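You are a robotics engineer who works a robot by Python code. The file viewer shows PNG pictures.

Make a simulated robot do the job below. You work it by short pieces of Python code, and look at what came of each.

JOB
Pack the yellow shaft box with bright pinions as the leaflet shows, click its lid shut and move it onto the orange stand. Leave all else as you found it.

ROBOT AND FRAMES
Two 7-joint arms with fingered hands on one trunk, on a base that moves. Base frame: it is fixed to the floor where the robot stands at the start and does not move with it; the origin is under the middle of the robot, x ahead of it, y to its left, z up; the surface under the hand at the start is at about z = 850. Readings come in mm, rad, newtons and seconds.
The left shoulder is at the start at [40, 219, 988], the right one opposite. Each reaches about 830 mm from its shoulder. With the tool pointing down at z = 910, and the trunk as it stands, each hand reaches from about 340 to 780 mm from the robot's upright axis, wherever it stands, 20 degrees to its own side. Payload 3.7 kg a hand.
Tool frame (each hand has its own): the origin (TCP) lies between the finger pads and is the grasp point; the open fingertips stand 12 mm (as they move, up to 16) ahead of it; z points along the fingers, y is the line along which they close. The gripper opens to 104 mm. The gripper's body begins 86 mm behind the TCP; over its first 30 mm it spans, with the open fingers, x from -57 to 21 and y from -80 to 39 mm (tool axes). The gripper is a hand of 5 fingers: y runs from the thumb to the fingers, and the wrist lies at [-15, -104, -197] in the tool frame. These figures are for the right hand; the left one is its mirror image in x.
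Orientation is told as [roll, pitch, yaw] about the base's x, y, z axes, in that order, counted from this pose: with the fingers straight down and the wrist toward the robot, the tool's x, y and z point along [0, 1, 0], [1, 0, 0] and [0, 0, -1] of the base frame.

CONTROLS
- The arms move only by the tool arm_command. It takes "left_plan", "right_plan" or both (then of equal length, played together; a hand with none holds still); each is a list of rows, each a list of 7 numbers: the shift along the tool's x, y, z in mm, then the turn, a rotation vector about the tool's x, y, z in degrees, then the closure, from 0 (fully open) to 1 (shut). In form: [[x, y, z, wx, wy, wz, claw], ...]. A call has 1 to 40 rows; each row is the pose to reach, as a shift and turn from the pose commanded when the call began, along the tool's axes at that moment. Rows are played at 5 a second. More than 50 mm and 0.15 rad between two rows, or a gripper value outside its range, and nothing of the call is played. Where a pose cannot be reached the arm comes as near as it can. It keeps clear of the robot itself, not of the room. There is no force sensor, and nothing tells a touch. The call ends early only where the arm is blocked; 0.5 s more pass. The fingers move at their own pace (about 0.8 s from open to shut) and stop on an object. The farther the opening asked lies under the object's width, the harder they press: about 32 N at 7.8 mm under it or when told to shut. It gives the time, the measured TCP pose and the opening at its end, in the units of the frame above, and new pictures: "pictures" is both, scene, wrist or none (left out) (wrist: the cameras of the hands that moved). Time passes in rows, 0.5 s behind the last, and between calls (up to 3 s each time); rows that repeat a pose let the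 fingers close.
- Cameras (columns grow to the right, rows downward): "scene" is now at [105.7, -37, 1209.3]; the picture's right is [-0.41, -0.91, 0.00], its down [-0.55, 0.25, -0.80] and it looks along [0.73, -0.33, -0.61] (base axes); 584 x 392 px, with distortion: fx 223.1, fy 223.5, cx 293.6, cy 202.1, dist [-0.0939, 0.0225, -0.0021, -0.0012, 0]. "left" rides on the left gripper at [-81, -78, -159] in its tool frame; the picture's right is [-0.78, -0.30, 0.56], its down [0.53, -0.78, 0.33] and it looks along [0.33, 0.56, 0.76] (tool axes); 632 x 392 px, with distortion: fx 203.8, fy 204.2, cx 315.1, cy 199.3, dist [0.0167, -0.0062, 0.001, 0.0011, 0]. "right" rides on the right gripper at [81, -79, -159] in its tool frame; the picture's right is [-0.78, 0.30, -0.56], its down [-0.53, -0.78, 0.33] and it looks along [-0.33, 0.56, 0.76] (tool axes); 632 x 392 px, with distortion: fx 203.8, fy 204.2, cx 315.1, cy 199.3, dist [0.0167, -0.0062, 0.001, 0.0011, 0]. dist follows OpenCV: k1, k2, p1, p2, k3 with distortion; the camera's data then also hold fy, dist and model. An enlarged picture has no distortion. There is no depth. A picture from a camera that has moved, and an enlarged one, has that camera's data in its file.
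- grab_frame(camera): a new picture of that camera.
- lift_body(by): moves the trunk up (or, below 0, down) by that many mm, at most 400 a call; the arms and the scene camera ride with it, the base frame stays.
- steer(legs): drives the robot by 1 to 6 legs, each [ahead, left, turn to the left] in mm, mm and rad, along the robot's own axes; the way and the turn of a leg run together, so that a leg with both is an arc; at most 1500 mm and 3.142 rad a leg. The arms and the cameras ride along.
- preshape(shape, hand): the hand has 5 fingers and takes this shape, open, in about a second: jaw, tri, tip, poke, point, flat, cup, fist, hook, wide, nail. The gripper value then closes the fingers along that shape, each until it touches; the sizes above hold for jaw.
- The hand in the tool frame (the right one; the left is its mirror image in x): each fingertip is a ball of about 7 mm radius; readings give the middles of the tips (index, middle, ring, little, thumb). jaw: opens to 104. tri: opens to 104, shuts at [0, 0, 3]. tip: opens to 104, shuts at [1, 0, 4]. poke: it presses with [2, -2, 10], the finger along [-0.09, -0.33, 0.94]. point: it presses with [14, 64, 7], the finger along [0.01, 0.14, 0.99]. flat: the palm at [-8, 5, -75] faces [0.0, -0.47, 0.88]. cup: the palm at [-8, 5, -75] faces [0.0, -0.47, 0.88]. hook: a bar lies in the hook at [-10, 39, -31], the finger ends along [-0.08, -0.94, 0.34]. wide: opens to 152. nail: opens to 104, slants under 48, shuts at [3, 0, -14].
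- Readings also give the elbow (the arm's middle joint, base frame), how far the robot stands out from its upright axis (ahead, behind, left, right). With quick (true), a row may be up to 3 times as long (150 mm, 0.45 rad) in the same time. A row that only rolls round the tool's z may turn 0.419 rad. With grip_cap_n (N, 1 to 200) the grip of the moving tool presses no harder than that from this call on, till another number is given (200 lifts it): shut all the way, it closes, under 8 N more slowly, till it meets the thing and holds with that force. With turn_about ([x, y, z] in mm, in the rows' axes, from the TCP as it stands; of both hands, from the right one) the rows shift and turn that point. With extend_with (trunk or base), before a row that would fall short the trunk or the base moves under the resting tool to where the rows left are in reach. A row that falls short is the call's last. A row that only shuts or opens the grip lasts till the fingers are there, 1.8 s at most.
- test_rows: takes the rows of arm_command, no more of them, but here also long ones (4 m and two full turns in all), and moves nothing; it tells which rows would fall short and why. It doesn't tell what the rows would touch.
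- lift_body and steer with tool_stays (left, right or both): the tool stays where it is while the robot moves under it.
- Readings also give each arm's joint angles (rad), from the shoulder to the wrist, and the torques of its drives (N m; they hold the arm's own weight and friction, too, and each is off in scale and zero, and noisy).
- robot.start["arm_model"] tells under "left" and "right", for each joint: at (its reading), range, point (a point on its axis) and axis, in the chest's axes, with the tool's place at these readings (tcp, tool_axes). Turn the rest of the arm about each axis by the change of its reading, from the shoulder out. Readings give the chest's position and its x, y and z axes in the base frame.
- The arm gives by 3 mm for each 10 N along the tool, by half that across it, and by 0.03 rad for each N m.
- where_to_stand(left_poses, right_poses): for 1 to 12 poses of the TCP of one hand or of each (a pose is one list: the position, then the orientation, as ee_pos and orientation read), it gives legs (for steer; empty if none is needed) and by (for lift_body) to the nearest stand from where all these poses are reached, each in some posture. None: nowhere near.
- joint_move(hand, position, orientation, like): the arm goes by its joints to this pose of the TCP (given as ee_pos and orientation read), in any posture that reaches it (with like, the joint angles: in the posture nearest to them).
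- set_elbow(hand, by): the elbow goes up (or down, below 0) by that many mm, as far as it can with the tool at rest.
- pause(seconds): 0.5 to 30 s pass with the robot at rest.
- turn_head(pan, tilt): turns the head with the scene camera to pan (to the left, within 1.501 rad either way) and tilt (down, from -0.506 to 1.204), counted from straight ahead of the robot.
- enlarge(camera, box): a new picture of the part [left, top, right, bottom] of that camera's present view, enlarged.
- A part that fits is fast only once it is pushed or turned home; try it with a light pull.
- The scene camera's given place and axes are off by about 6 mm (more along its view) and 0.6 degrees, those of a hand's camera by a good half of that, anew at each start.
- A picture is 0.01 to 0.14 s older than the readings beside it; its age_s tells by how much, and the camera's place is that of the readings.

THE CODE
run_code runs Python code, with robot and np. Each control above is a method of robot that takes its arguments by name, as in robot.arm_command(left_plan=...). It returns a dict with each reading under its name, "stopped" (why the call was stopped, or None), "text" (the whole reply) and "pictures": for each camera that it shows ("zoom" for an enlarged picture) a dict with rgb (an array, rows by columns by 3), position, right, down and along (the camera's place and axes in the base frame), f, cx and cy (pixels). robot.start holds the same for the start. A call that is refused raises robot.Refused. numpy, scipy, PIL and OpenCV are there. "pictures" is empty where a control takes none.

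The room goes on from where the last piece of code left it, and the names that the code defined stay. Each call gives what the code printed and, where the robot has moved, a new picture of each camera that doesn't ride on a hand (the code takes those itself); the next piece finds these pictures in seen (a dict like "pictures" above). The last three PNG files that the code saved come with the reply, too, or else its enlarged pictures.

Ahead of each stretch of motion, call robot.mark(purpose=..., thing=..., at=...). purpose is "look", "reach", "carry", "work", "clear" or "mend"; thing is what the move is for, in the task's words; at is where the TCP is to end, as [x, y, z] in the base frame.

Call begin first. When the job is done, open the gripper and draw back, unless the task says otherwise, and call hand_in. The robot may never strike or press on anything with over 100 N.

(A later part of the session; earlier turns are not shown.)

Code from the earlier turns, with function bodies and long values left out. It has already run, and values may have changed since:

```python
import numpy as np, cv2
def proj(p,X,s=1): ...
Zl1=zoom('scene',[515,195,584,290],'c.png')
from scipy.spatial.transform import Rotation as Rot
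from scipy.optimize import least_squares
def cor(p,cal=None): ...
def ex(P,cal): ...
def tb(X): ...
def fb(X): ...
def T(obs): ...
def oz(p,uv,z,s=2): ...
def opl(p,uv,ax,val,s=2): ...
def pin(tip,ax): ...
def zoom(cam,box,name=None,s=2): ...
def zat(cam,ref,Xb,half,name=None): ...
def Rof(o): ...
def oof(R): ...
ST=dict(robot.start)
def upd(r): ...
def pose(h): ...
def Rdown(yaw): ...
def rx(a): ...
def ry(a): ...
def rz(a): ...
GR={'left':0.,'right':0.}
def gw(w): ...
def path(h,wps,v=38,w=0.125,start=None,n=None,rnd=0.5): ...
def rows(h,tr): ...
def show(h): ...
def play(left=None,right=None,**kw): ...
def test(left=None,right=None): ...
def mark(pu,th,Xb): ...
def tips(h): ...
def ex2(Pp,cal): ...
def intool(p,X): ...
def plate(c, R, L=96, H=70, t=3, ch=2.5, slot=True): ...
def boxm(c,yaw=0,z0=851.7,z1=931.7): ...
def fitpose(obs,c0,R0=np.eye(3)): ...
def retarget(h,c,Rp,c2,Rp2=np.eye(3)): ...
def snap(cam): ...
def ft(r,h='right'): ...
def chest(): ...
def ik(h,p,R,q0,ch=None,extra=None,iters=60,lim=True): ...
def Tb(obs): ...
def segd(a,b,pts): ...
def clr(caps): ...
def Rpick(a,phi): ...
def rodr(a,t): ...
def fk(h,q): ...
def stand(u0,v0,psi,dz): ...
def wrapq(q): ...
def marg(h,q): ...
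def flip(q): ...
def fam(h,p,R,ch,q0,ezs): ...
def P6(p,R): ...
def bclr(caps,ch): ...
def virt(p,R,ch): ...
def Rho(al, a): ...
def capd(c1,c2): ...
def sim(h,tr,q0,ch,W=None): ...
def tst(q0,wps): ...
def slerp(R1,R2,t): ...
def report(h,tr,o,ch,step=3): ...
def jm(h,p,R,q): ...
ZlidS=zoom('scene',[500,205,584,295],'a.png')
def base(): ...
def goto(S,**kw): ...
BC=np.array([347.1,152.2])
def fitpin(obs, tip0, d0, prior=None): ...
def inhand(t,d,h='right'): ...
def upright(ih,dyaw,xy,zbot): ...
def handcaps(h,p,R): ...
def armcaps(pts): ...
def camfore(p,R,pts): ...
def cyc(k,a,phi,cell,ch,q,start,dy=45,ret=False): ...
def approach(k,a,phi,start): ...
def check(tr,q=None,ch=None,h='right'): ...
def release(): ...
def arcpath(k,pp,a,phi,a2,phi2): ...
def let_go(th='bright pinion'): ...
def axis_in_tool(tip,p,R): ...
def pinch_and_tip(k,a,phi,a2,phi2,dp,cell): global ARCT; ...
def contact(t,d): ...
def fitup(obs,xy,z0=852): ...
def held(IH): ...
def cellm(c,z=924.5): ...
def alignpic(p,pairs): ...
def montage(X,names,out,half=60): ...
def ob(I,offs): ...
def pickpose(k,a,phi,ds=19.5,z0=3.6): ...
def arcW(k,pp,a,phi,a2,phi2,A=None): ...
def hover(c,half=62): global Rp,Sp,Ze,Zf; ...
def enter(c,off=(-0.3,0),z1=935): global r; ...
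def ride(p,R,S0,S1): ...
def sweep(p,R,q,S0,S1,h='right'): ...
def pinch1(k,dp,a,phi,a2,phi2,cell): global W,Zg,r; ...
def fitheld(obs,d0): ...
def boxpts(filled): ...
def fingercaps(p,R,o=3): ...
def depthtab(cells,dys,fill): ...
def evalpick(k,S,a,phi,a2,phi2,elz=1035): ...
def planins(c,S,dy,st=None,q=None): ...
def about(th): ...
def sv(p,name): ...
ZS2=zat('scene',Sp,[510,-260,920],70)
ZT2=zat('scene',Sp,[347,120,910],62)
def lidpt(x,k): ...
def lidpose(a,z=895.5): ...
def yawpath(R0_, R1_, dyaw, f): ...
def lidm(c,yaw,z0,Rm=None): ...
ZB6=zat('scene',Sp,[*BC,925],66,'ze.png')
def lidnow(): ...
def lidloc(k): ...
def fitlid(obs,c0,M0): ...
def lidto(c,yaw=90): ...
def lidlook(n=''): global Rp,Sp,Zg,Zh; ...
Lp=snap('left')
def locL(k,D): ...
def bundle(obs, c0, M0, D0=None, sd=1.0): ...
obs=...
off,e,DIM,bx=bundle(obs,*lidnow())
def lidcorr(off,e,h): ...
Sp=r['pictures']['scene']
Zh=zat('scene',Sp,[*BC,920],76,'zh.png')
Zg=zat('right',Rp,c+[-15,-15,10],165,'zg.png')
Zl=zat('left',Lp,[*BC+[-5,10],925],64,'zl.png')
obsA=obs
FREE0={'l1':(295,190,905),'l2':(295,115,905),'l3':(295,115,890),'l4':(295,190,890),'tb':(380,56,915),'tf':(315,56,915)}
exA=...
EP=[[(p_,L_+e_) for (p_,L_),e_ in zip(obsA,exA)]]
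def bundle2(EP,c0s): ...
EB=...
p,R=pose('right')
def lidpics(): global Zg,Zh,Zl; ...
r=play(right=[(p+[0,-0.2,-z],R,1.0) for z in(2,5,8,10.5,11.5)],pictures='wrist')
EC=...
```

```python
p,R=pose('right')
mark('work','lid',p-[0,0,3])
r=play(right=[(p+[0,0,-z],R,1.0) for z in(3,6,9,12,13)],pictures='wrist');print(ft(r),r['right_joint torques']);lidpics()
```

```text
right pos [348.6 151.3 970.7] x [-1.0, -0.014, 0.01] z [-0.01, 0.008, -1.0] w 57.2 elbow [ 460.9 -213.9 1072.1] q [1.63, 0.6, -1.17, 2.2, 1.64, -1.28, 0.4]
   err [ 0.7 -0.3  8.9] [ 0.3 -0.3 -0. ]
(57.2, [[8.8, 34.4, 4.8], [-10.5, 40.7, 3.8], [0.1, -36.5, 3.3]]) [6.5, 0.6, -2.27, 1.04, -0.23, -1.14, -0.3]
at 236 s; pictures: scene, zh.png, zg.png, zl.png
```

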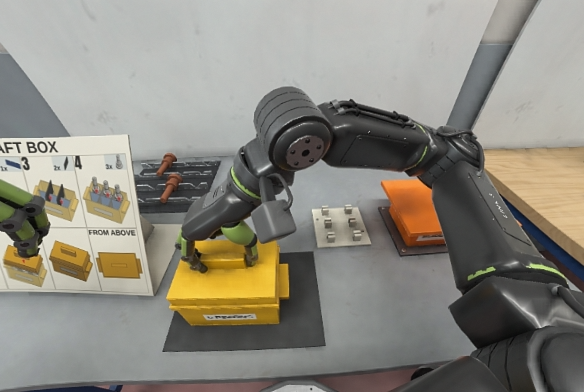

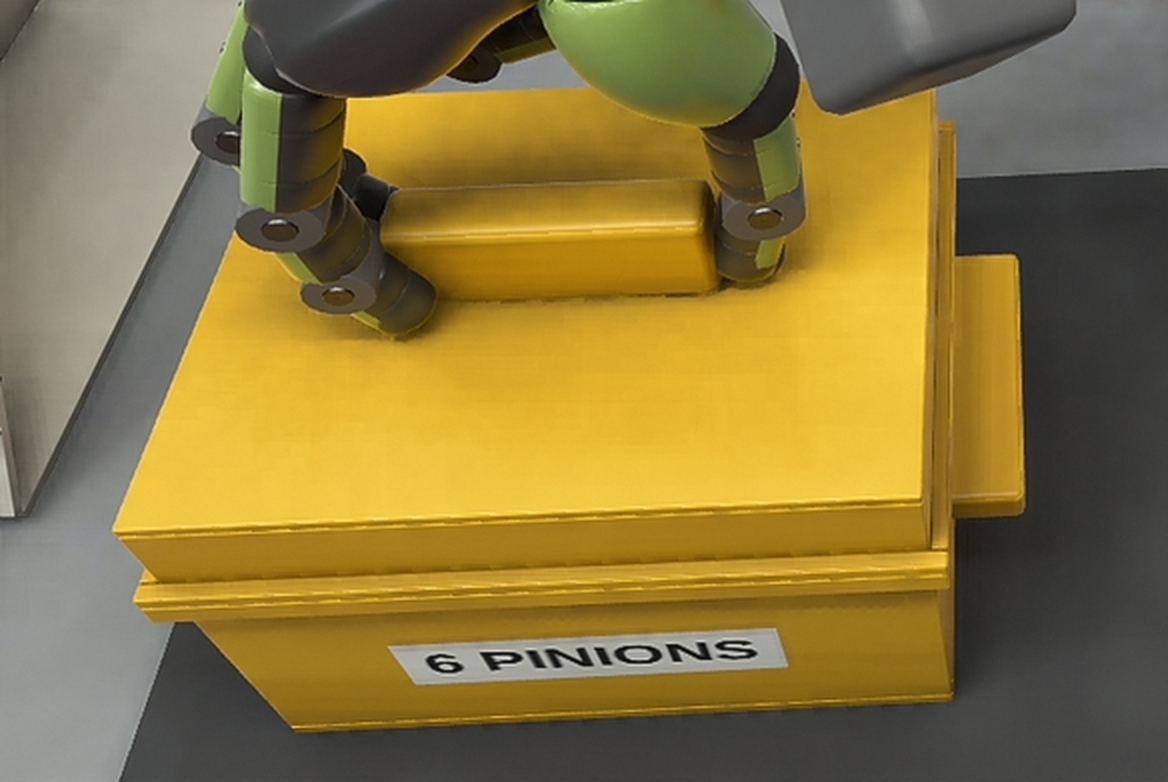

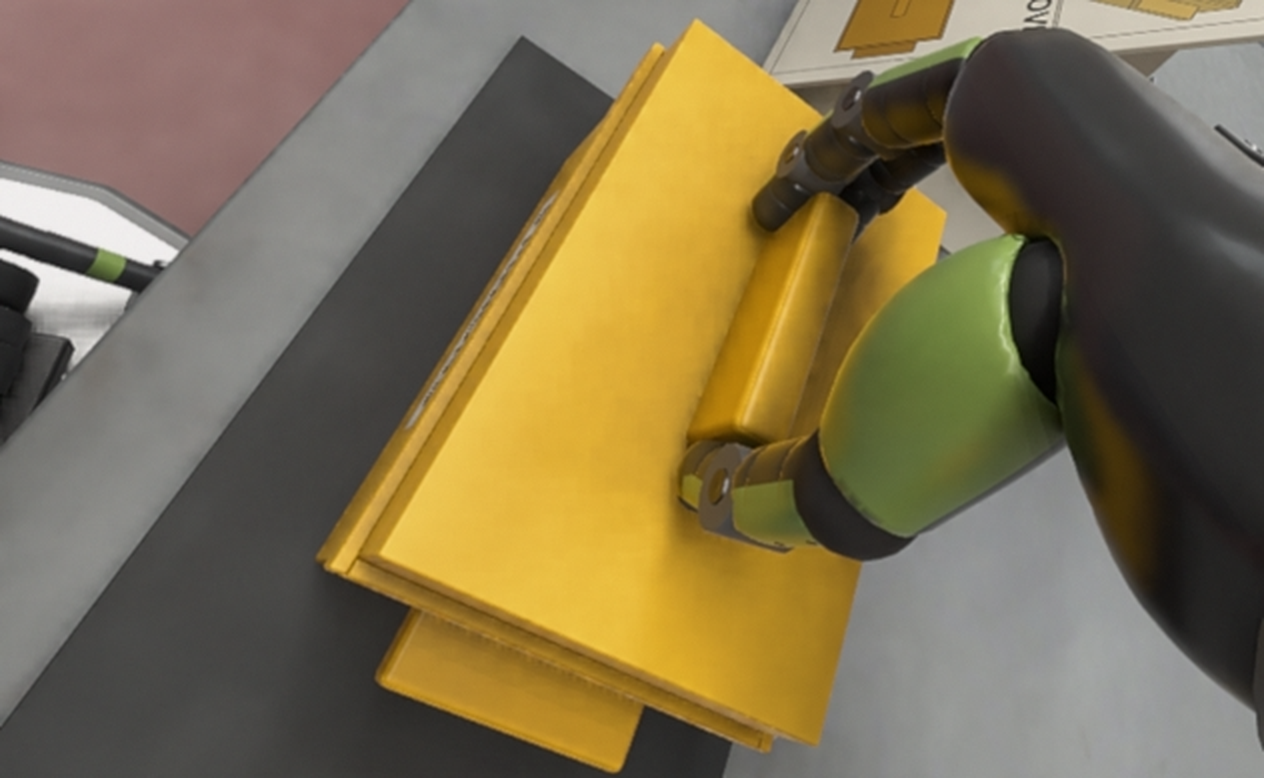

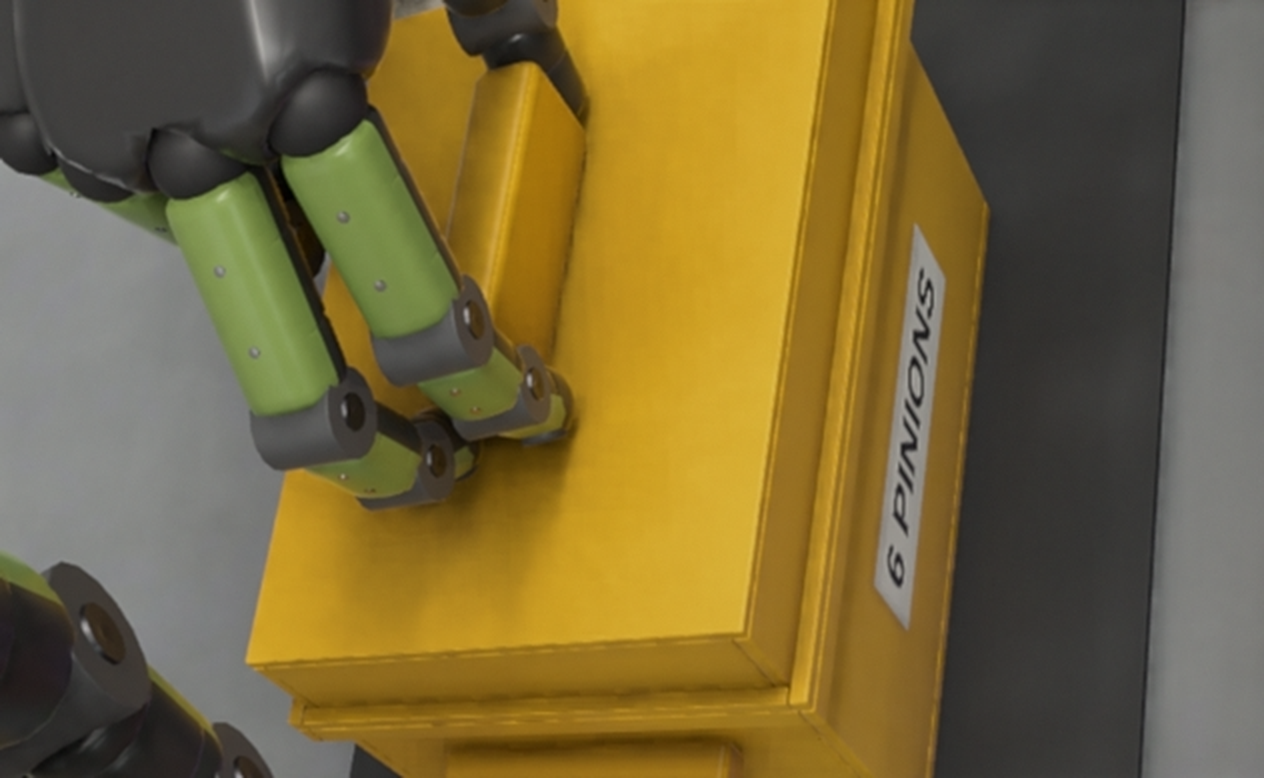

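```python
ED=[(Zh,[((1,1,'t'),(112,530)),((-1,1,'t'),(921,497)),((1,1,'s'),(133,598)),((1,1,'f'),(153,622)),((-1,1,'s'),(948,566)),((-1,-1,'s'),(954,121)),((-1,1,'f'),(949,588)),((1,1,'b'),(294,732)),((-1,1,'b'),(954,698)),('l1',(386,646)),('l2',(777,627)),('l3',(789,667)),('l4',(413,686)),('tb',(1019,255)),('tf',(1025,493))]),
(Zl,[((1,-1,'t'),(246,662)),((1,1,'t'),(745,633)),((1,-1,'f'),(313,741)),((1,-1,'s'),(289,722)),((-1,1,'b'),(990,208)),('l2',(916,224)),('l3',(946,280)),('l4',(908,631)),('l1',(874,586))]),
(Zg,[((1,1,'t'),(696,19)),((1,-1,'t'),(946,214)),((-1,1,'t'),(380,555)),((-1,-1,'t'),(817,745)),((-1,-1,'s'),(770,751)),((-1,1,'b'),(317,558)),('tf',(376,678)),('tb',(619,772))])]
off,e=bundle2(EP+[EC,ED],[[347,149,965],[347,153,938],[347,153,926],[347,153,924]])
```

```text
box [348.18, 152.89, 0.14] dims [78.0, 52.5, 79.0, 33.1, 3.7, 10.4] {'l1': [295.2, 195.1, 899.8], 'l2': [295.5, 110.6, 899.1], 'l3': [295.3, 110.7, 877.5], 'l4': [294.6, 195.3, 878.7], 'tb': [380.7, 55.9, 908.0], 'tf': [314.0, 56.2, 917.9]}
off [-0.36, -3.69, 33.53] tilt/yaw [0.26, -0.8, 0.26]
off [-0.07, 0.19, 4.81] tilt/yaw [-0.16, 0.2, -0.17]
off [0.19, 0.29, -5.31] tilt/yaw [0.18, -0.05, -0.17]
off [0.31, 0.05, -7.01] tilt/yaw [0.15, 0.04, -0.23]
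rms 0.86 max 4.2
at 236 s; pictures: none, as the robot has not moved
```

```python
p,R=pose('right')
r=play(right=[(p+[0,0,z],R,1.0) for z in(-2,-4,-4,2,8,11,12.5)],pictures='wrist');print(ft(r),r['right_joint torques']);lidpics()
```

```text
right pos [347.9 151.6 974.1] x [-1.0, -0.016, 0.016] z [-0.016, -0.006, -1.0] w 56.8 elbow [ 460.  -213.4 1072.8] q [1.64, 0.59, -1.17, 2.2, 1.65, -1.29, 0.4]
   err [-0.6  0.3 -9.1] [-0.8  0.3  0.1]
(56.8, [[8.8, 34.4, 4.8], [-10.5, 40.7, 3.8], [0.9, -36.2, 2.4]]) [13.88, 0.39, 6.02, -1.09, -0.28, 0.67, -0.03]
at 238 s; pictures: scene, zh.png, zg.png, zl.png
```

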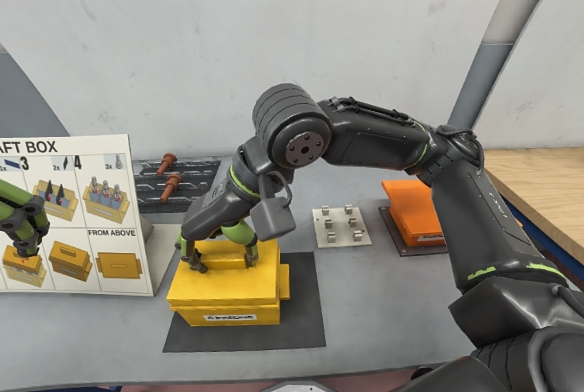

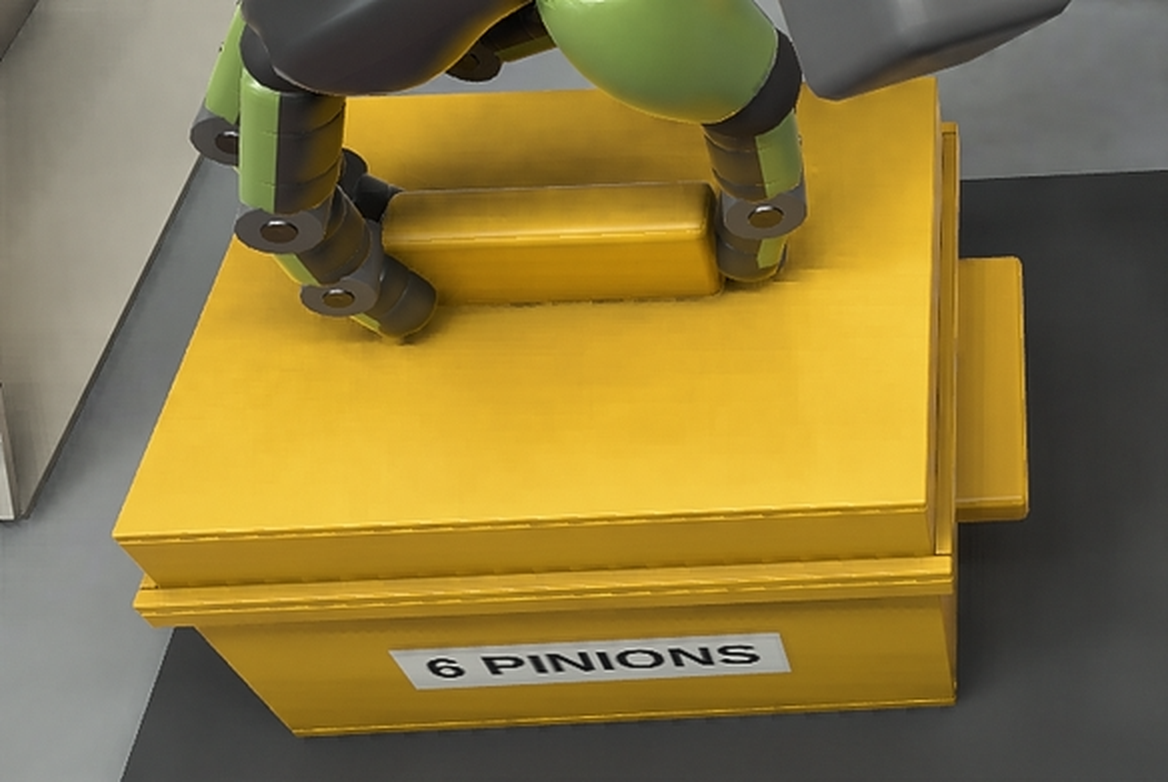

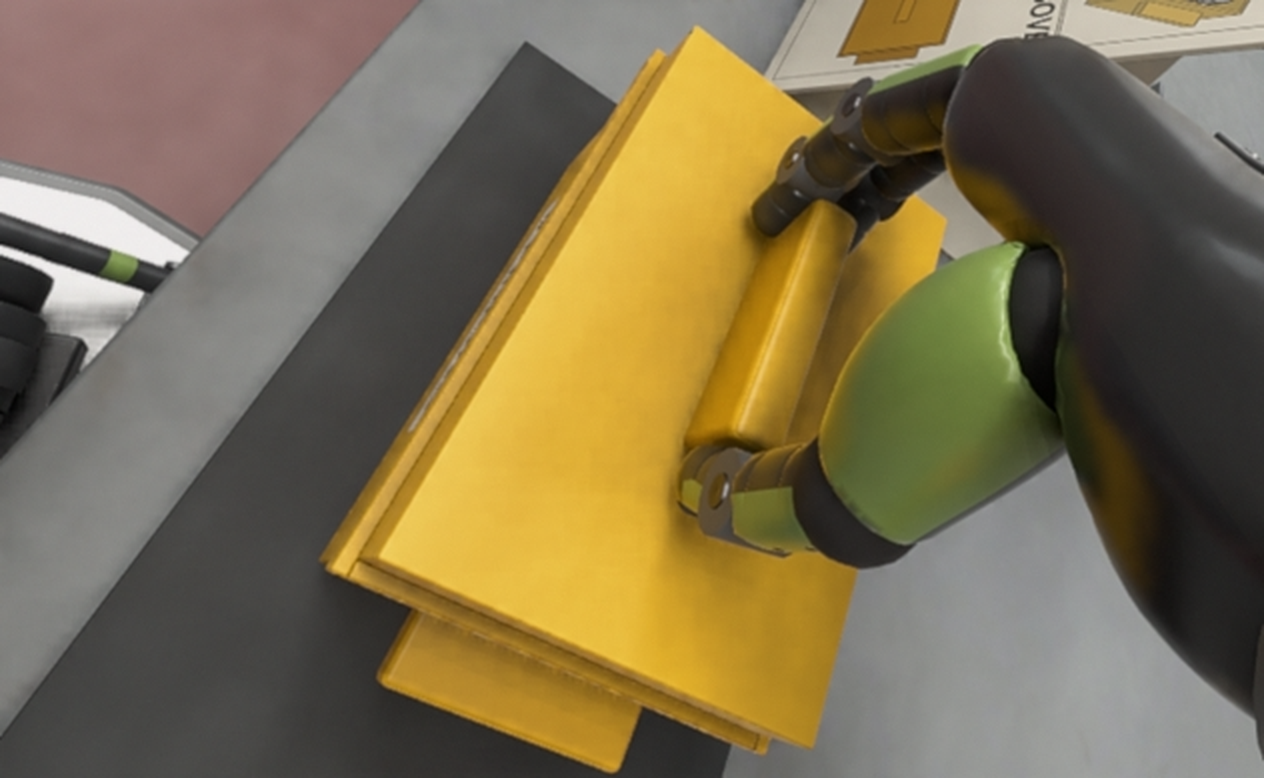

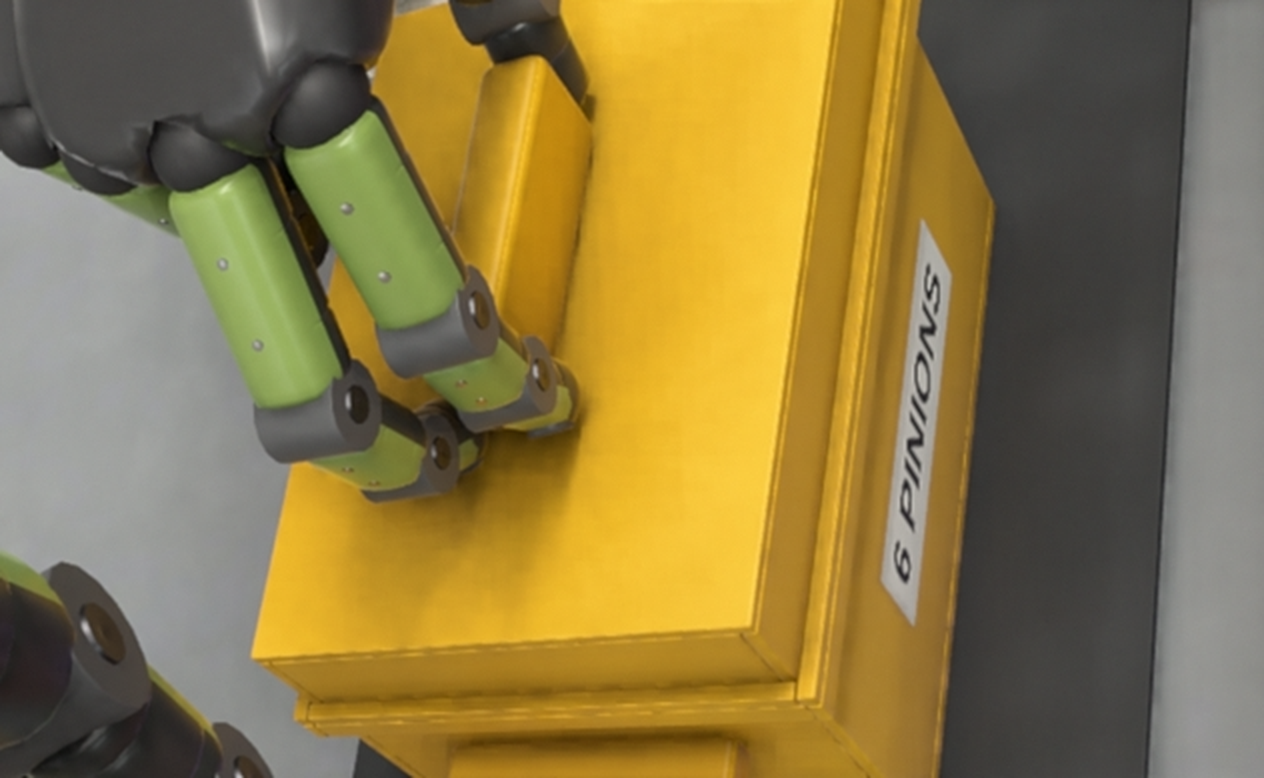

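```python
p,R=pose('right')
r=play(right=[(p+[0,0,z],R,1.0) for z in(1.5,3,3.5)],pictures='wrist');print(ft(r),r['right_joint torques']);lidpics()
```

```text
right pos [348.1 151.3 974.6] x [-1.0, -0.015, 0.015] z [-0.015, -0.006, -1.0] w 56.4 elbow [ 460.  -213.4 1072.8] q [1.64, 0.59, -1.17, 2.19, 1.66, -1.29, 0.4]
   err [ 0.2 -0.3 -3. ] [ 0.  -0.1 -0.1]
(56.4, [[8.8, 34.7, 4.7], [-9.8, 40.1, 4.1], [1.2, -36.4, 2.3]]) [14.92, 0.4, 8.05, -1.49, -0.53, 1.19, -0.01]
at 239 s; pictures: scene, zh.png, zg.png, zl.png
```

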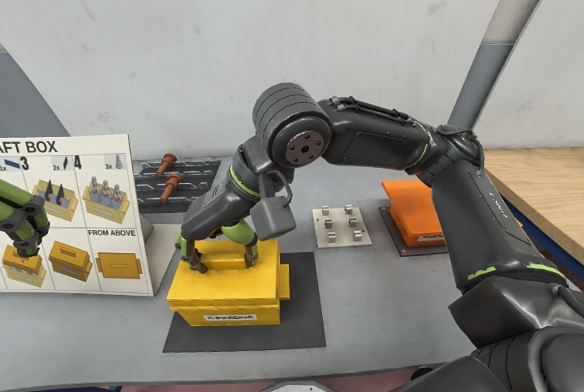

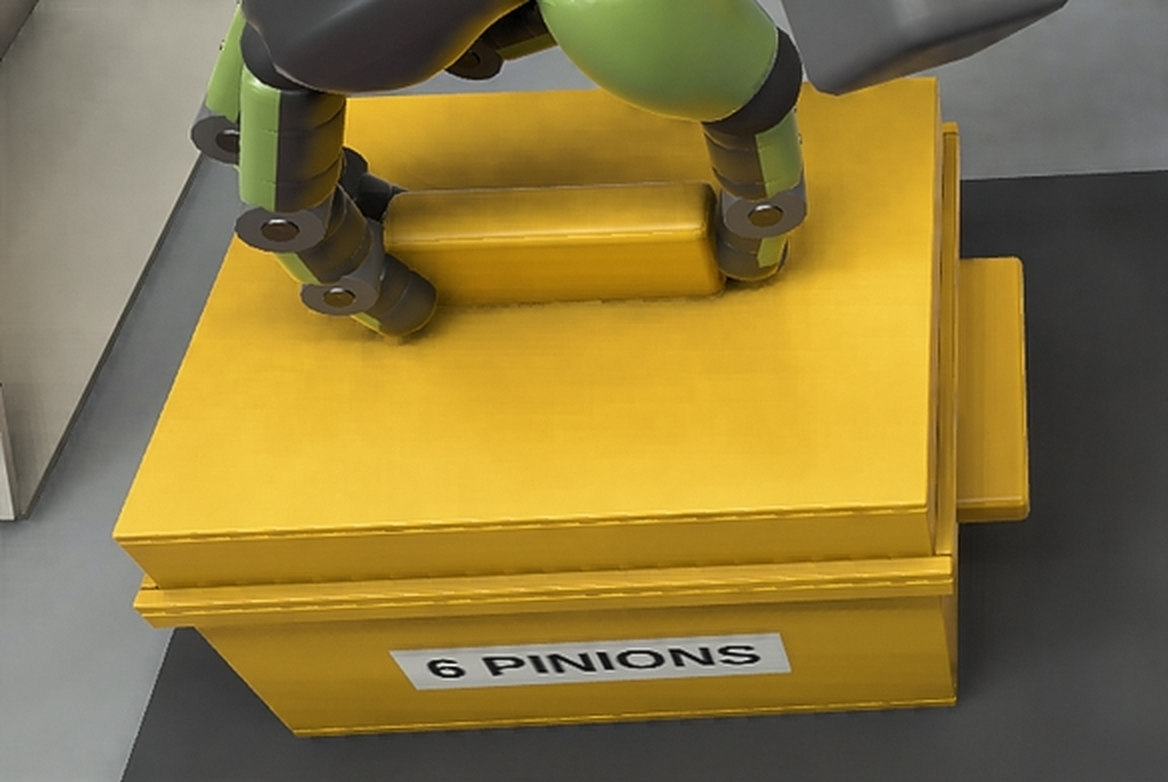

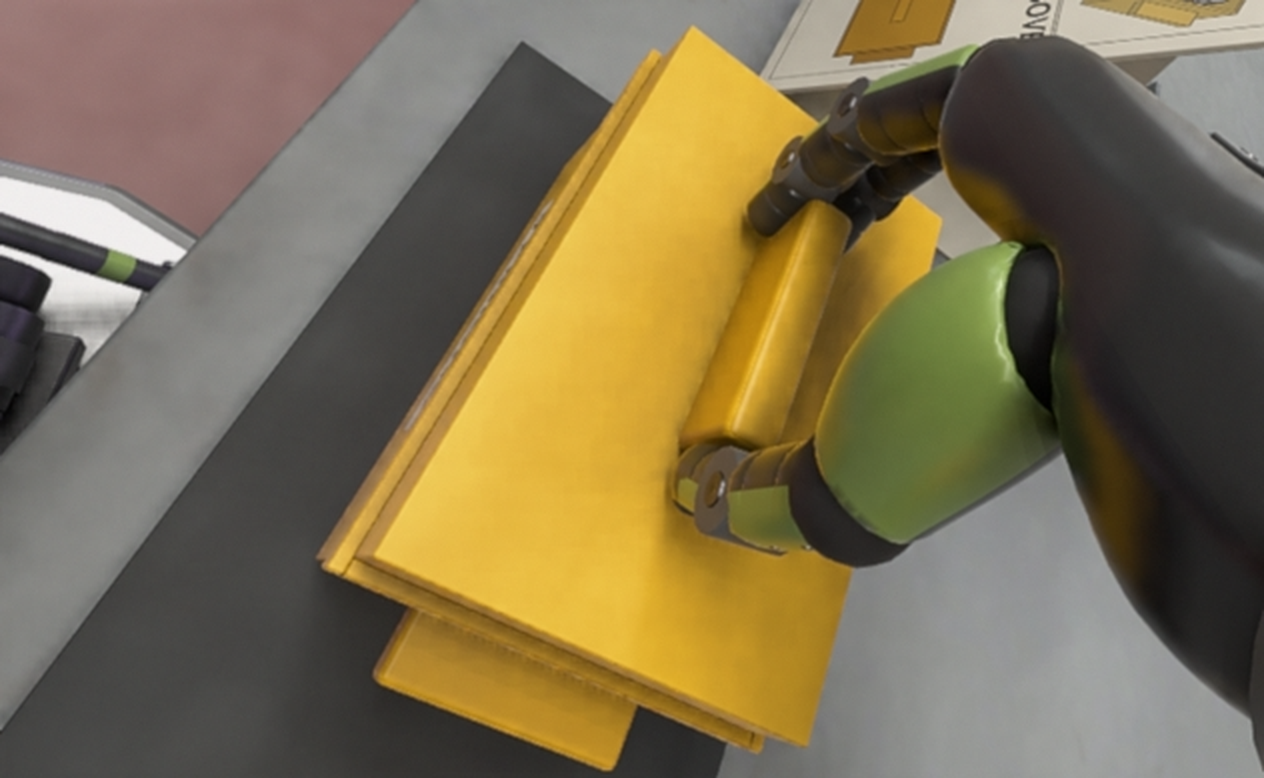

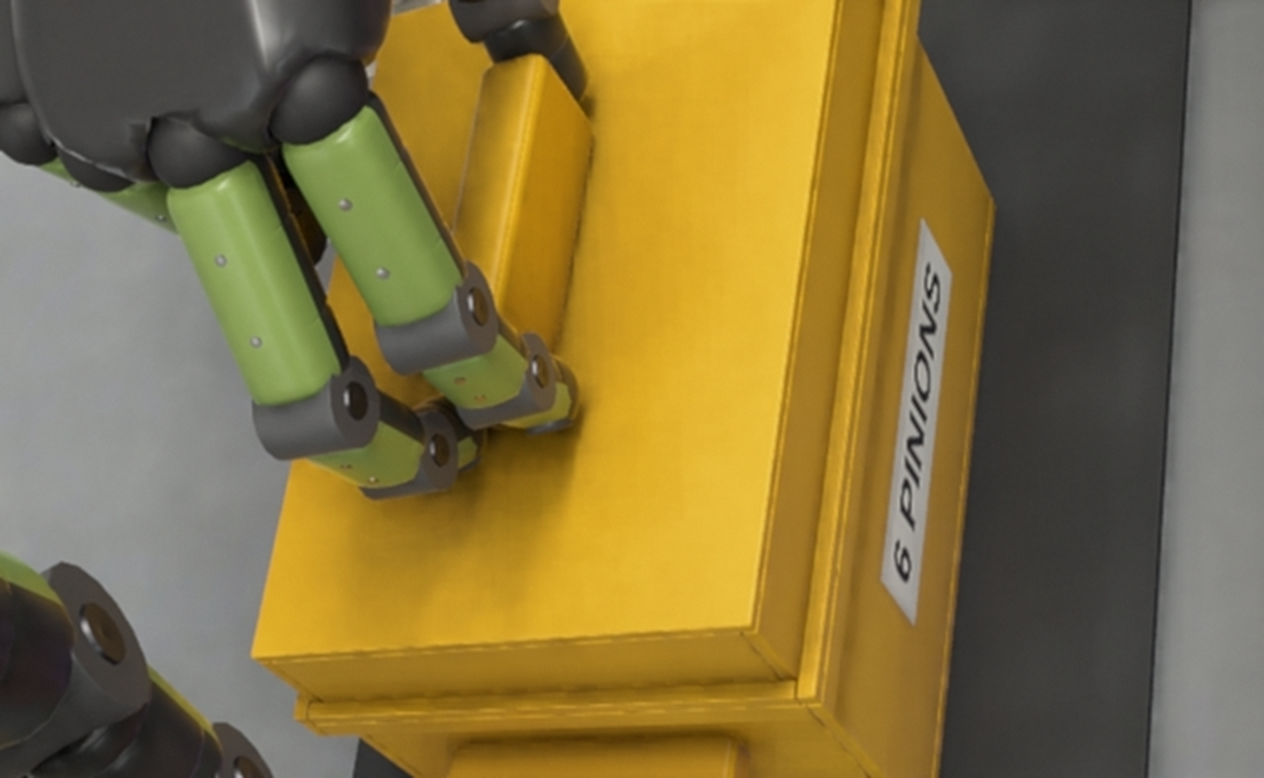

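```python
BC2=np.array([348.2,152.9])
print('right tab',oz(ZT2,(935,209),917.5),oz(ZT2,(945,513),917.5),oz(ZT2,(848,515),917.5),opl(ZT2,(943,536),0,314.5),opl(ZT2,(943,514),0,314.5))
print('left tab',oz(ZB6,(201,294),917.5),oz(ZB6,(94,578),917.5),opl(ZB6,(101,597),0,314.5))
print('stand',T([(ZS2,(225,185)),(ZlidS,(877,603)),(Zl1,(1103,482))]),oz(ZS2,(225,185),937.5),oz(ZS2,(462,589),937.5),oz(ZS2,(810,573),937.5),oz(ZS2,(645,169),937.5))
def tabpose(h,tau=25,c=None,z=910.5,off=88):
    s=1 if h=='right' else -1;c=BC2 if c is None else c
    R=rx(s*tau)@Rdown(0);return np.array([c[0],c[1]-s*off,z])-R@np.array([s*1.0,0,3.6]),R
for S in [(-60,153,0),(-90,153,0)]:
  chS=stand(*S,59)
  for tau in (20,28):
    for h in ('right','left'):
        p,R=pose(h)
        if h=='right': p=p+[0,0,42]
        p1,R1=ride(p,R,base(),S);pt,Rt=tabpose(h,tau)
        tr=path(h,[(pt-75*Rt[:,2]+[-10,0,10],Rt,gw(84)),(pt,Rt,None)],start=(p1,R1,gw(75)),v=30)
        q0=np.array(ST[h+'_joint angles'])
        print(S,tau,h,end=' ');o=sim(h,tr,q0,chS);q=check(tr,q0,chS,h);print('    ',np.round(q,2).tolist(),np.round(o[-1][2][3]))
```

```text
right tab [374.5  56.2 917.5] [313.2  55.6 917.5] [313.7  72.8 917.5] [314.5  56.3 905.6] [314.5  56.  914.4]
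left tab [374.4 246.4 917.5] [313.9 246.1 917.5] [314.5 248.7 907.9]
stand (array([ 581.9, -178.3,  937.9]), [1.0, 0.8, 0.3]) [ 582.5 -179.7  937.5] [ 414.7 -181.4  937.5] [ 415.2 -269.   937.5] [ 582.9 -316.9  937.5]
(-60, 153, 0) 20 right n 15 arm 338@0 hand 199@0 err 0.000 marg 0.17 q4min 2.12 elz 1042-1095 tops 153 cf 44 body 72
     [1.53, 0.9, -1.33, 2.35, 1.08, -1.36, 1.59] [ 191. -303. 1043.]
(-60, 153, 0) 20 left n 15 arm 165@14 hand 23@14 err 0.000 marg 0.17 q4min 1.98 elz 1012-1066 tops 154 cf -22 body 133
     [1.38, 0.87, -1.16, 2.35, 1.06, -1.45, 1.53] [ 194.  602. 1013.]
(-60, 153, 0) 28 right n 16 arm 338@0 hand 199@0 err 0.000 marg 0.15 q4min 2.11 elz 1025-1094 tops 156 cf 44 body 73
     [1.43, 0.99, -1.27, 2.37, 1.06, -1.21, 1.59] [ 167. -321. 1026.]
(-60, 153, 0) 28 left n 16 arm 162@15 hand 17@15 err 0.000 marg 0.15 q4min 1.98 elz 998-1065 tops 157 cf -12 body 147
     [1.28, 0.96, -1.1, 2.37, 1.05, -1.3, 1.54] [169. 621. 999.]
(-90, 153, 0) 20 right n 15 arm 352@14 hand 217@0 err 0.000 marg 0.28 q4min 2.11 elz 1039-1095 tops 153 cf 44 body 74
     [1.52, 0.87, -1.33, 2.24, 1.08, -1.32, 1.51] [ 167. -297. 1040.]
(-90, 153, 0) 20 left n 15 arm 171@14 hand 23@14 err 0.000 marg 0.27 q4min 1.98 elz 1009-1066 tops 154 cf -19 body 146
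     [1.37, 0.84, -1.16, 2.24, 1.05, -1.42, 1.45] [ 170.  596. 1009.]
(-90, 153, 0) 28 right n 16 arm 356@0 hand 217@0 err 0.000 marg 0.26 q4min 2.11 elz 1023-1094 tops 156 cf 44 body 74
     [1.42, 0.95, -1.27, 2.26, 1.08, -1.18, 1.52] [ 146. -314. 1023.]
(-90, 153, 0) 28 left n 16 arm 162@15 hand 17@15 err 0.000 marg 0.26 q4min 1.97 elz 995-1065 tops 157 cf -10 body 159
     [1.28, 0.92, -1.1, 2.26, 1.06, -1.27, 1.46] [148. 614. 996.]
at 239 s; pictures: none, as the robot has not moved
```

```python
def camfore(p,R,pts,m=1): return segd(pts[3],pts[5],(p+R@np.array([86*m,-87,-170.]))[None])
p,R=pose('right')
mark('clear','lid',p+[0,0,45])
tr=[(p+[0,0,-3],R,gw(76))]+path('right',[(p+[0,0,42],R,gw(82))],start=(p+[0,0,-3],R,gw(76)),v=18)
r=play(right=tr,pictures='scene')
zat('scene',r['pictures']['scene'],[*BC,920],76,'zh.png')
SP=(-75,153,0)
mark('reach','yellow shaft box',tabpose('right',22)[0])
r=goto(SP);show('right');show('left');Sp=r['pictures']['scene'];sv(Sp,'s0.png');print(r['text'][-330:])
```

```text
right pos [ 348.   152.6 1017.7] x [-1.0, -0.013, 0.015] z [-0.015, -0.006, -1.0] w 83.1 elbow [ 460.5 -203.7 1096.2] q [1.72, 0.56, -1.1, 2.12, 1.76, -1.36, 0.39]
   err [-0.1  1.2  1.1] [ 0.   0.  -0.1]
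leg [-100.2  120.1] -0.316 -> [-75.5 154.3  -0.1] None 242.0
right pos [ 246.9  155.8 1018.8] x [-0.954, 0.299, 0.016] z [-0.017, 0.0, -1.0] w 82.1 elbow [ 240.5 -219.7 1098.4] q [1.72, 0.56, -1.1, 2.12, 1.76, -1.36, 0.39]
left pos [ 246.2  365.7 1089.8] x [0.963, 0.271, -0.004] z [-0.002, -0.007, -1.0] w 36.9 elbow [ 141.   639.4 1068.4] q [1.61, 1.04, -0.68, 1.97, 2.15, -1.74, -0.09]
0.14]
right_elbow: [157.9, -284.9, 1098.4]
trunk travel left (down, up): [-285.0, 187.0]
robot x, y, heading: [-22.3, 170.3, -0.327]
stands out: [387.0, 406.0, 566.0, 443.0]
chest position: [-19.0, 169.8, 1046.4]
chest axes: [[0.9474, -0.32, -0.0005], [0.32, 0.9474, -0.0016], [0.001, 0.0014, 1.0]]
head pan, tilt: [-0.351, 0.723]
at 242 s; pictures: scene, zh.png, s0.png
```

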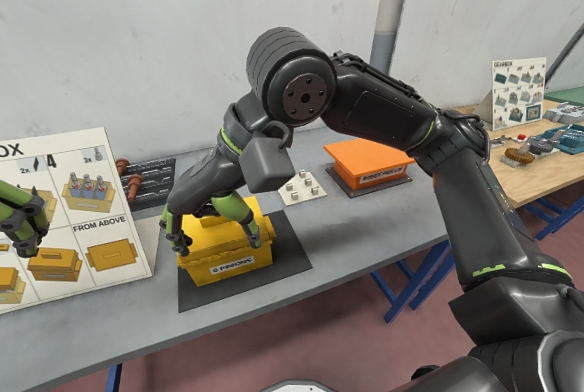

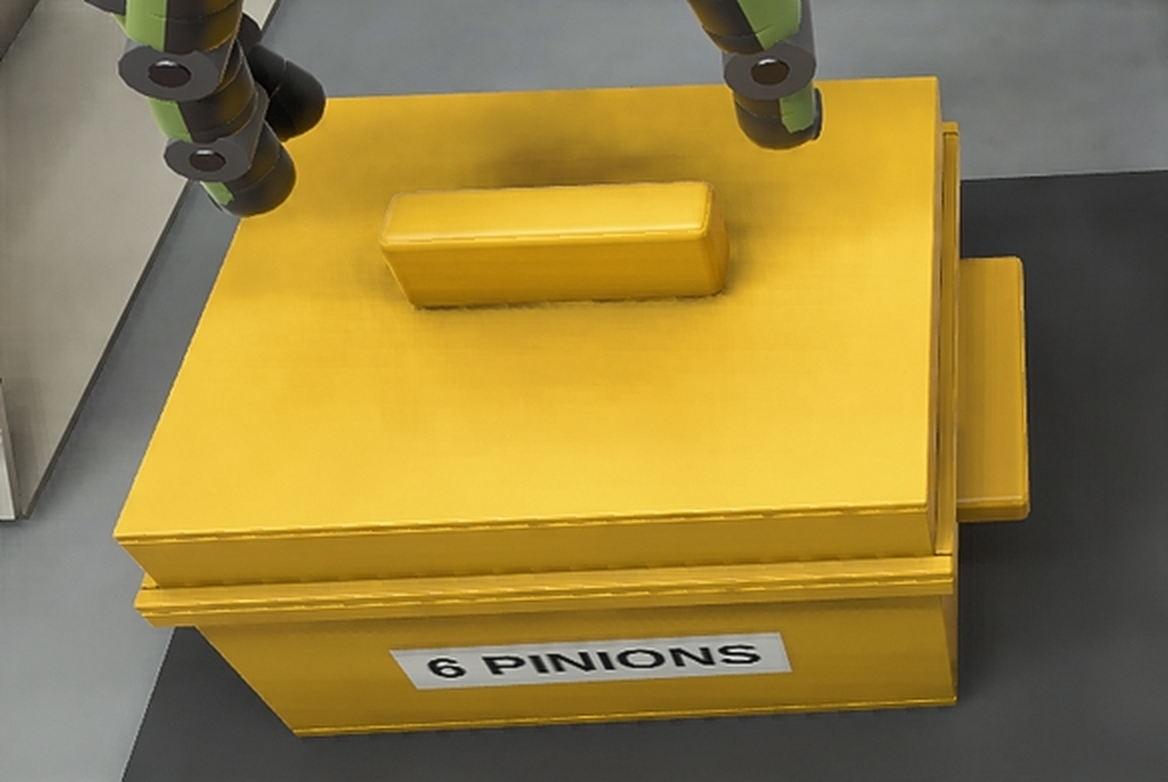

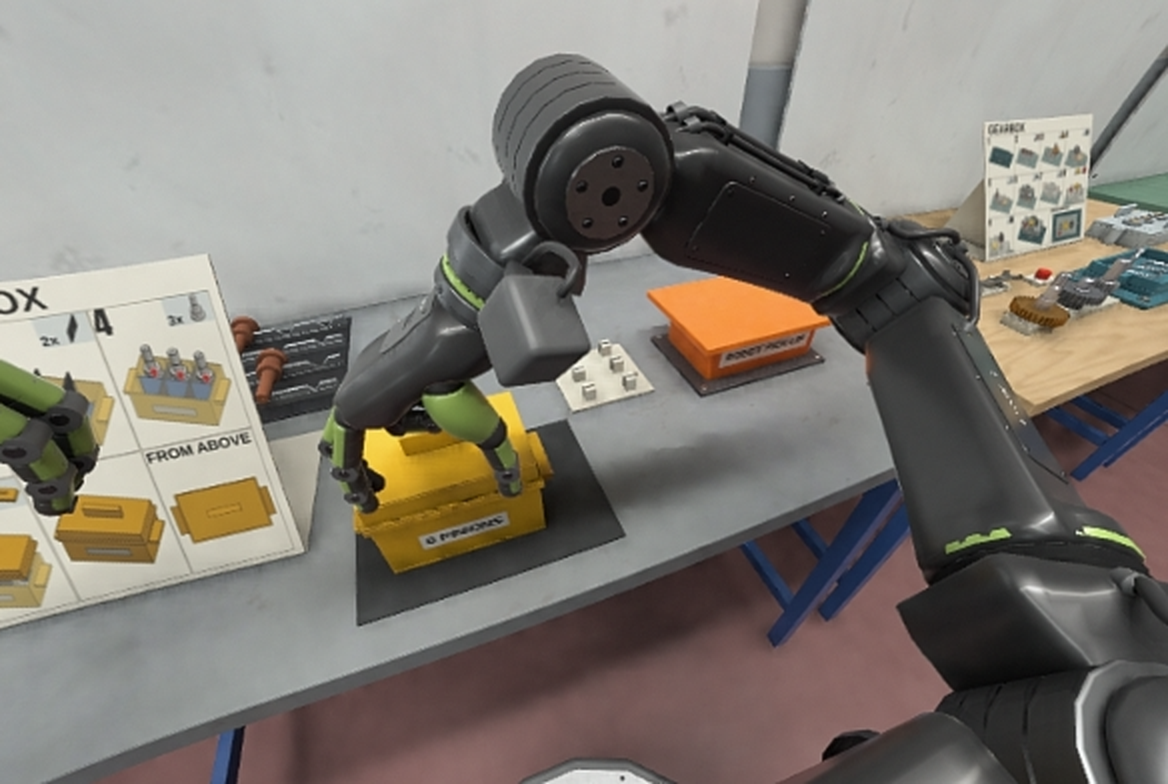

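```python
for uv in [(775,646),(768,635),(828,618),(1080,480)]: print(uv,oz(Sp,uv,0))
for z in (150,250,350): print('base front',z,oz(Sp,(600,760),z),oz(Sp,(525,780),z))
ZS3=zat('scene',Sp,[500,-300,920],55,'zs3.png')
Zleg=zoom('scene',[340,220,500,330],'zleg.png')
print(robot.start['text'][robot.start['text'].find('stands out'):][:60])
```

```text
(775, 646) [ 256.1 -487.1    0. ]
(768, 635) [ 288.2 -487.     0. ]
(828, 618) [ 259.7 -674.9    0. ]
(1080, 480) [  271.4 -1944.7     0. ]
base front 150 [172.3  56.2 150. ] [192.6 208.9 150. ]
base front 250 [159.7  62.  250. ] [178.1 201.  250. ]
base front 350 [147.   67.8 350. ] [163.6 193.  350. ]
stands out: [584.0, 427.0, 479.0, 450.0]
chest position: [2.
at 242 s; pictures: zs3.png, zleg.png
```

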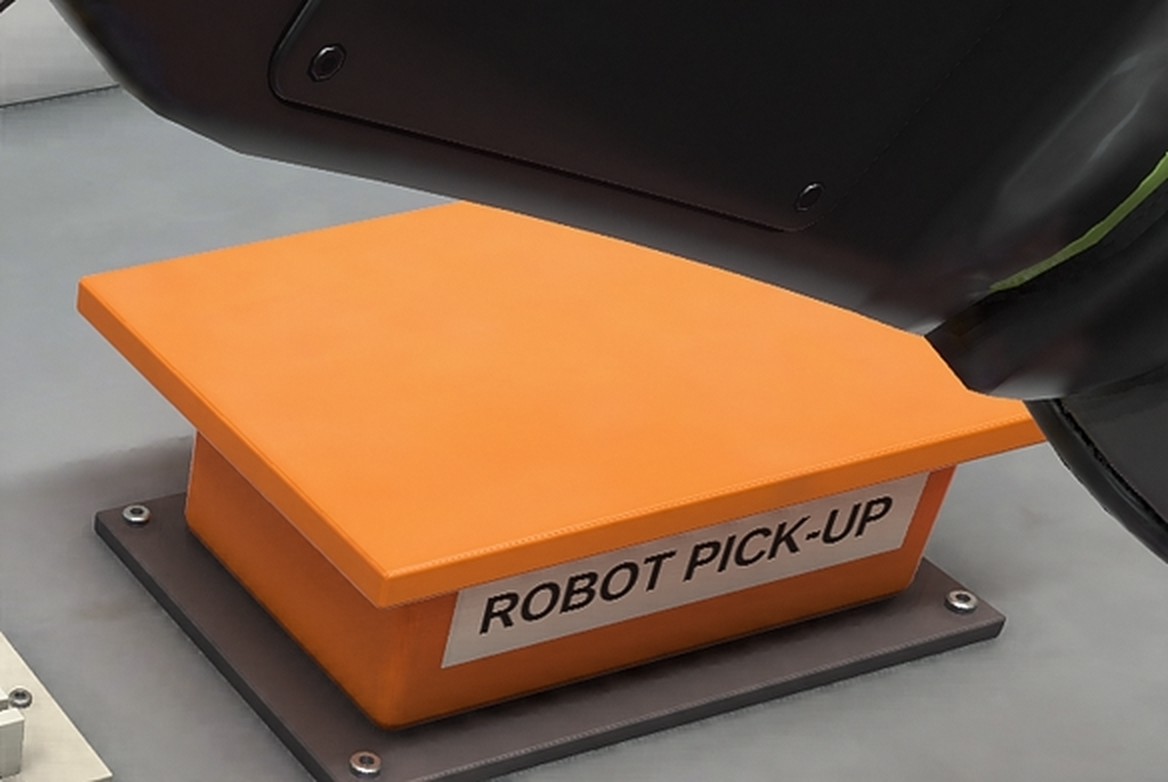

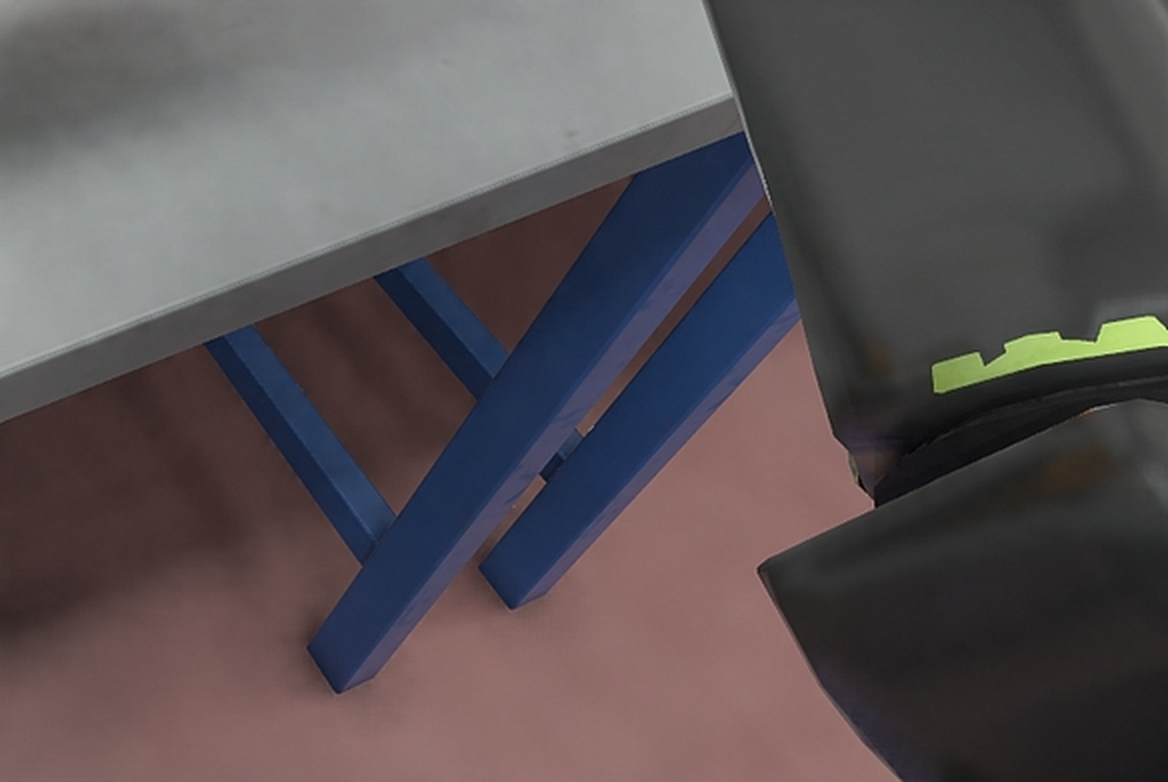

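```python
print(oz(ZS3,(80,276),937.5),oz(ZS3,(385,577),937.5),oz(ZS3,(1005,617),855),oz(ZS3,(96,513),855),T([(ZS3,(385,577)),(ZS2,(462,589))]),T([(ZS3,(80,276)),(ZS2,(225,185)),(ZlidS,(877,603))]))
print('plate centre',(oz(ZS3,(1005,617),855)+oz(ZS3,(96,513),855))/2, 'label',opl(ZS3,(457,595),0,440),opl(ZS3,(930,472),0,440))
TAU=22;ZT=909
def preT(h,d=42):
    pt,Rt=tabpose(h,TAU,z=ZT,off=89);return pt-d*Rt[:,2]+[0,(-4 if h=='right' else 4),0],Rt
pr,Rr_=preT('right');pL,RL=preT('left')
p,R=pose('right');p2,R2_=pose('left')
wr=[([275,70,1022],slerp(R,Rr_,0.5),gw(90)),(pr+[-8,-14,36],slerp(R,Rr_,0.95),gw(86)),(pr,Rr_,gw(84))]
wl=[([285,315,1050],slerp(R2_,RL,0.5),gw(90)),(pL+[-10,10,36],slerp(R2_,RL,0.95),gw(86)),(pL,RL,gw(84))]
trR=path('right',wr,start=(p,R,0.0),v=30,w=0.135);trL=path('left',wl,start=(p2,R2_,0.0),n=len(trR),v=30,w=0.135)
check(trR);check(trL,h='left')
oR=sim('right',trR,ST['right_joint angles'],chest());oL=sim('left',trL,ST['left_joint angles'],chest())
def capd(A,Bc): return min(segd(a,b,np.linspace(c,d,8))-r1-r2 for a,b,r1 in A for c,d,r2 in Bc)
print('hand-hand',[round(capd(handcaps('right',x[0],x[1])+armcaps(a[2])[2:],handcaps('left',y[0],y[1])+armcaps(b[2])[2:])) for x,y,a,b in zip(trR,trL,oR,oL)])
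print('left cf',[round(camfore(y[0],y[1],b[2],-1)-61) for y,b in zip(trL,oL)])
print(test(left=trL,right=trR)[:120])
```

```text
[ 583.5 -179.3  937.5] [ 413.3 -179.7  937.5] [ 423.4 -419.   855. ] [ 576.2 -188.5  855. ] (array([ 418.2, -184. ,  933.3]), [0.4, 0.4]) (array([ 577.7, -176.2,  940.9]), [0.1, 0.9, 0.8])
plate centre [ 499.8 -303.7  855. ] label [ 440.  -225.7  902.5] [ 440.  -385.   904.6]
n 13 arm 349@0 hand 210@0 err 0.000 marg 0.23 q4min 2.12 elz 1052-1097 tops 195 cf 44 body 69
n 13 arm 171@12 hand 36@12 err 0.000 marg 0.23 q4min 1.98 elz 1026-1065 tops 196 cf -16 body 133
hand-hand [116, 125, 137, 151, 167, 183, 190, 193, 196, 185, 170, 155, 148]
left cf [43, 45, 45, 45, 45, 45, 45, 45, 45, 45, 45, 45, 45]
every row is in reach
left fingertips at the last pose, as now bent (base frame): [[435.0, 121.0, 951.0], [440.0, 136.0,
at 242 s; pictures: scene
```

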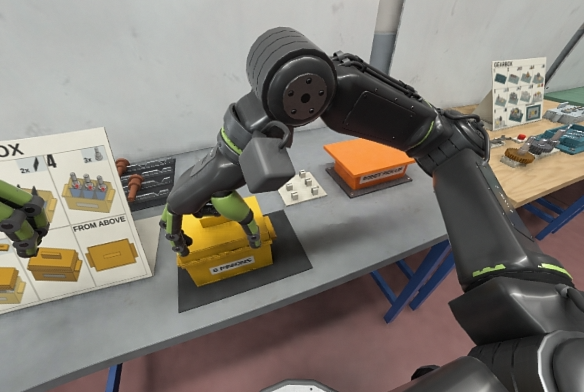

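```python
for h in ('right','left'):
    r=upd(robot.preshape(shape='tip',hand=h));GR[h]=0.0
print(r['right_fingertips'],r['left_fingertips'],r['time_s'])
trR=path('right',wr,v=30,w=0.135);trL=path('left',wl,n=len(trR),v=30,w=0.135)
r=play(left=trL,right=trR,pictures='both');print(r['right_fingertips'],r['left_fingertips'])
Sp=r['pictures']['scene'];Rp=r['pictures']['right'];Lp=r['pictures']['left']
Zh=zat('scene',Sp,[*BC2,925],72,'zh.png');Zg=zat('right',Rp,[348,70,915],95,'zg.png');Zl=zat('left',Lp,[348,236,915],95,'zl.png')
```

```text
[[-0.1, 59.1, 2.2], [-8.9, -3.3, -46.8], [-24.7, -7.2, -54.6], [-35.5, -7.3, -61.9], [0.0, -58.7, 2.0]] [[-2.2, 58.0, 2.9], [10.3, -4.6, -44.8], [25.0, -6.8, -55.6], [36.4, -8.7, -61.8], [-0.4, -58.2, 2.8]] 243.8
left pos [349.1 264.4 949.3] x [0.001, 0.929, -0.371] z [-0.003, -0.371, -0.929] w 85.8 elbow [ 168.5  613.6 1026.4] q [1.42, 0.93, -1.07, 2.29, 1.19, -1.43, 1.44]
   err [ 0.9  0.5 -1.6] [ 0.2  0.1 -0.1]
right pos [347.6  43.  951.1] x [-0.005, 0.928, 0.372] z [0.001, 0.372, -0.928] w 84.3 elbow [ 161.3 -317.3 1051.4] q [1.55, 0.97, -1.22, 2.3, 1.22, -1.35, 1.47]
   err [-0.6  1.1  0.2] [-0.2 -0.2  0.3]
[[0.1, 48.8, 3.5], [-9.4, -4.1, -47.1], [-24.7, -7.2, -54.6], [-35.5, -7.3, -61.9], [0.0, -49.4, 2.9]] [[0.2, 48.9, 2.9], [9.3, -4.1, -47.2], [25.2, -5.9, -54.8], [36.4, -8.7, -61.8], [0.0, -50.2, 2.6]]
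at 248 s; pictures: scene, zh.png, zg.png, zl.png
```

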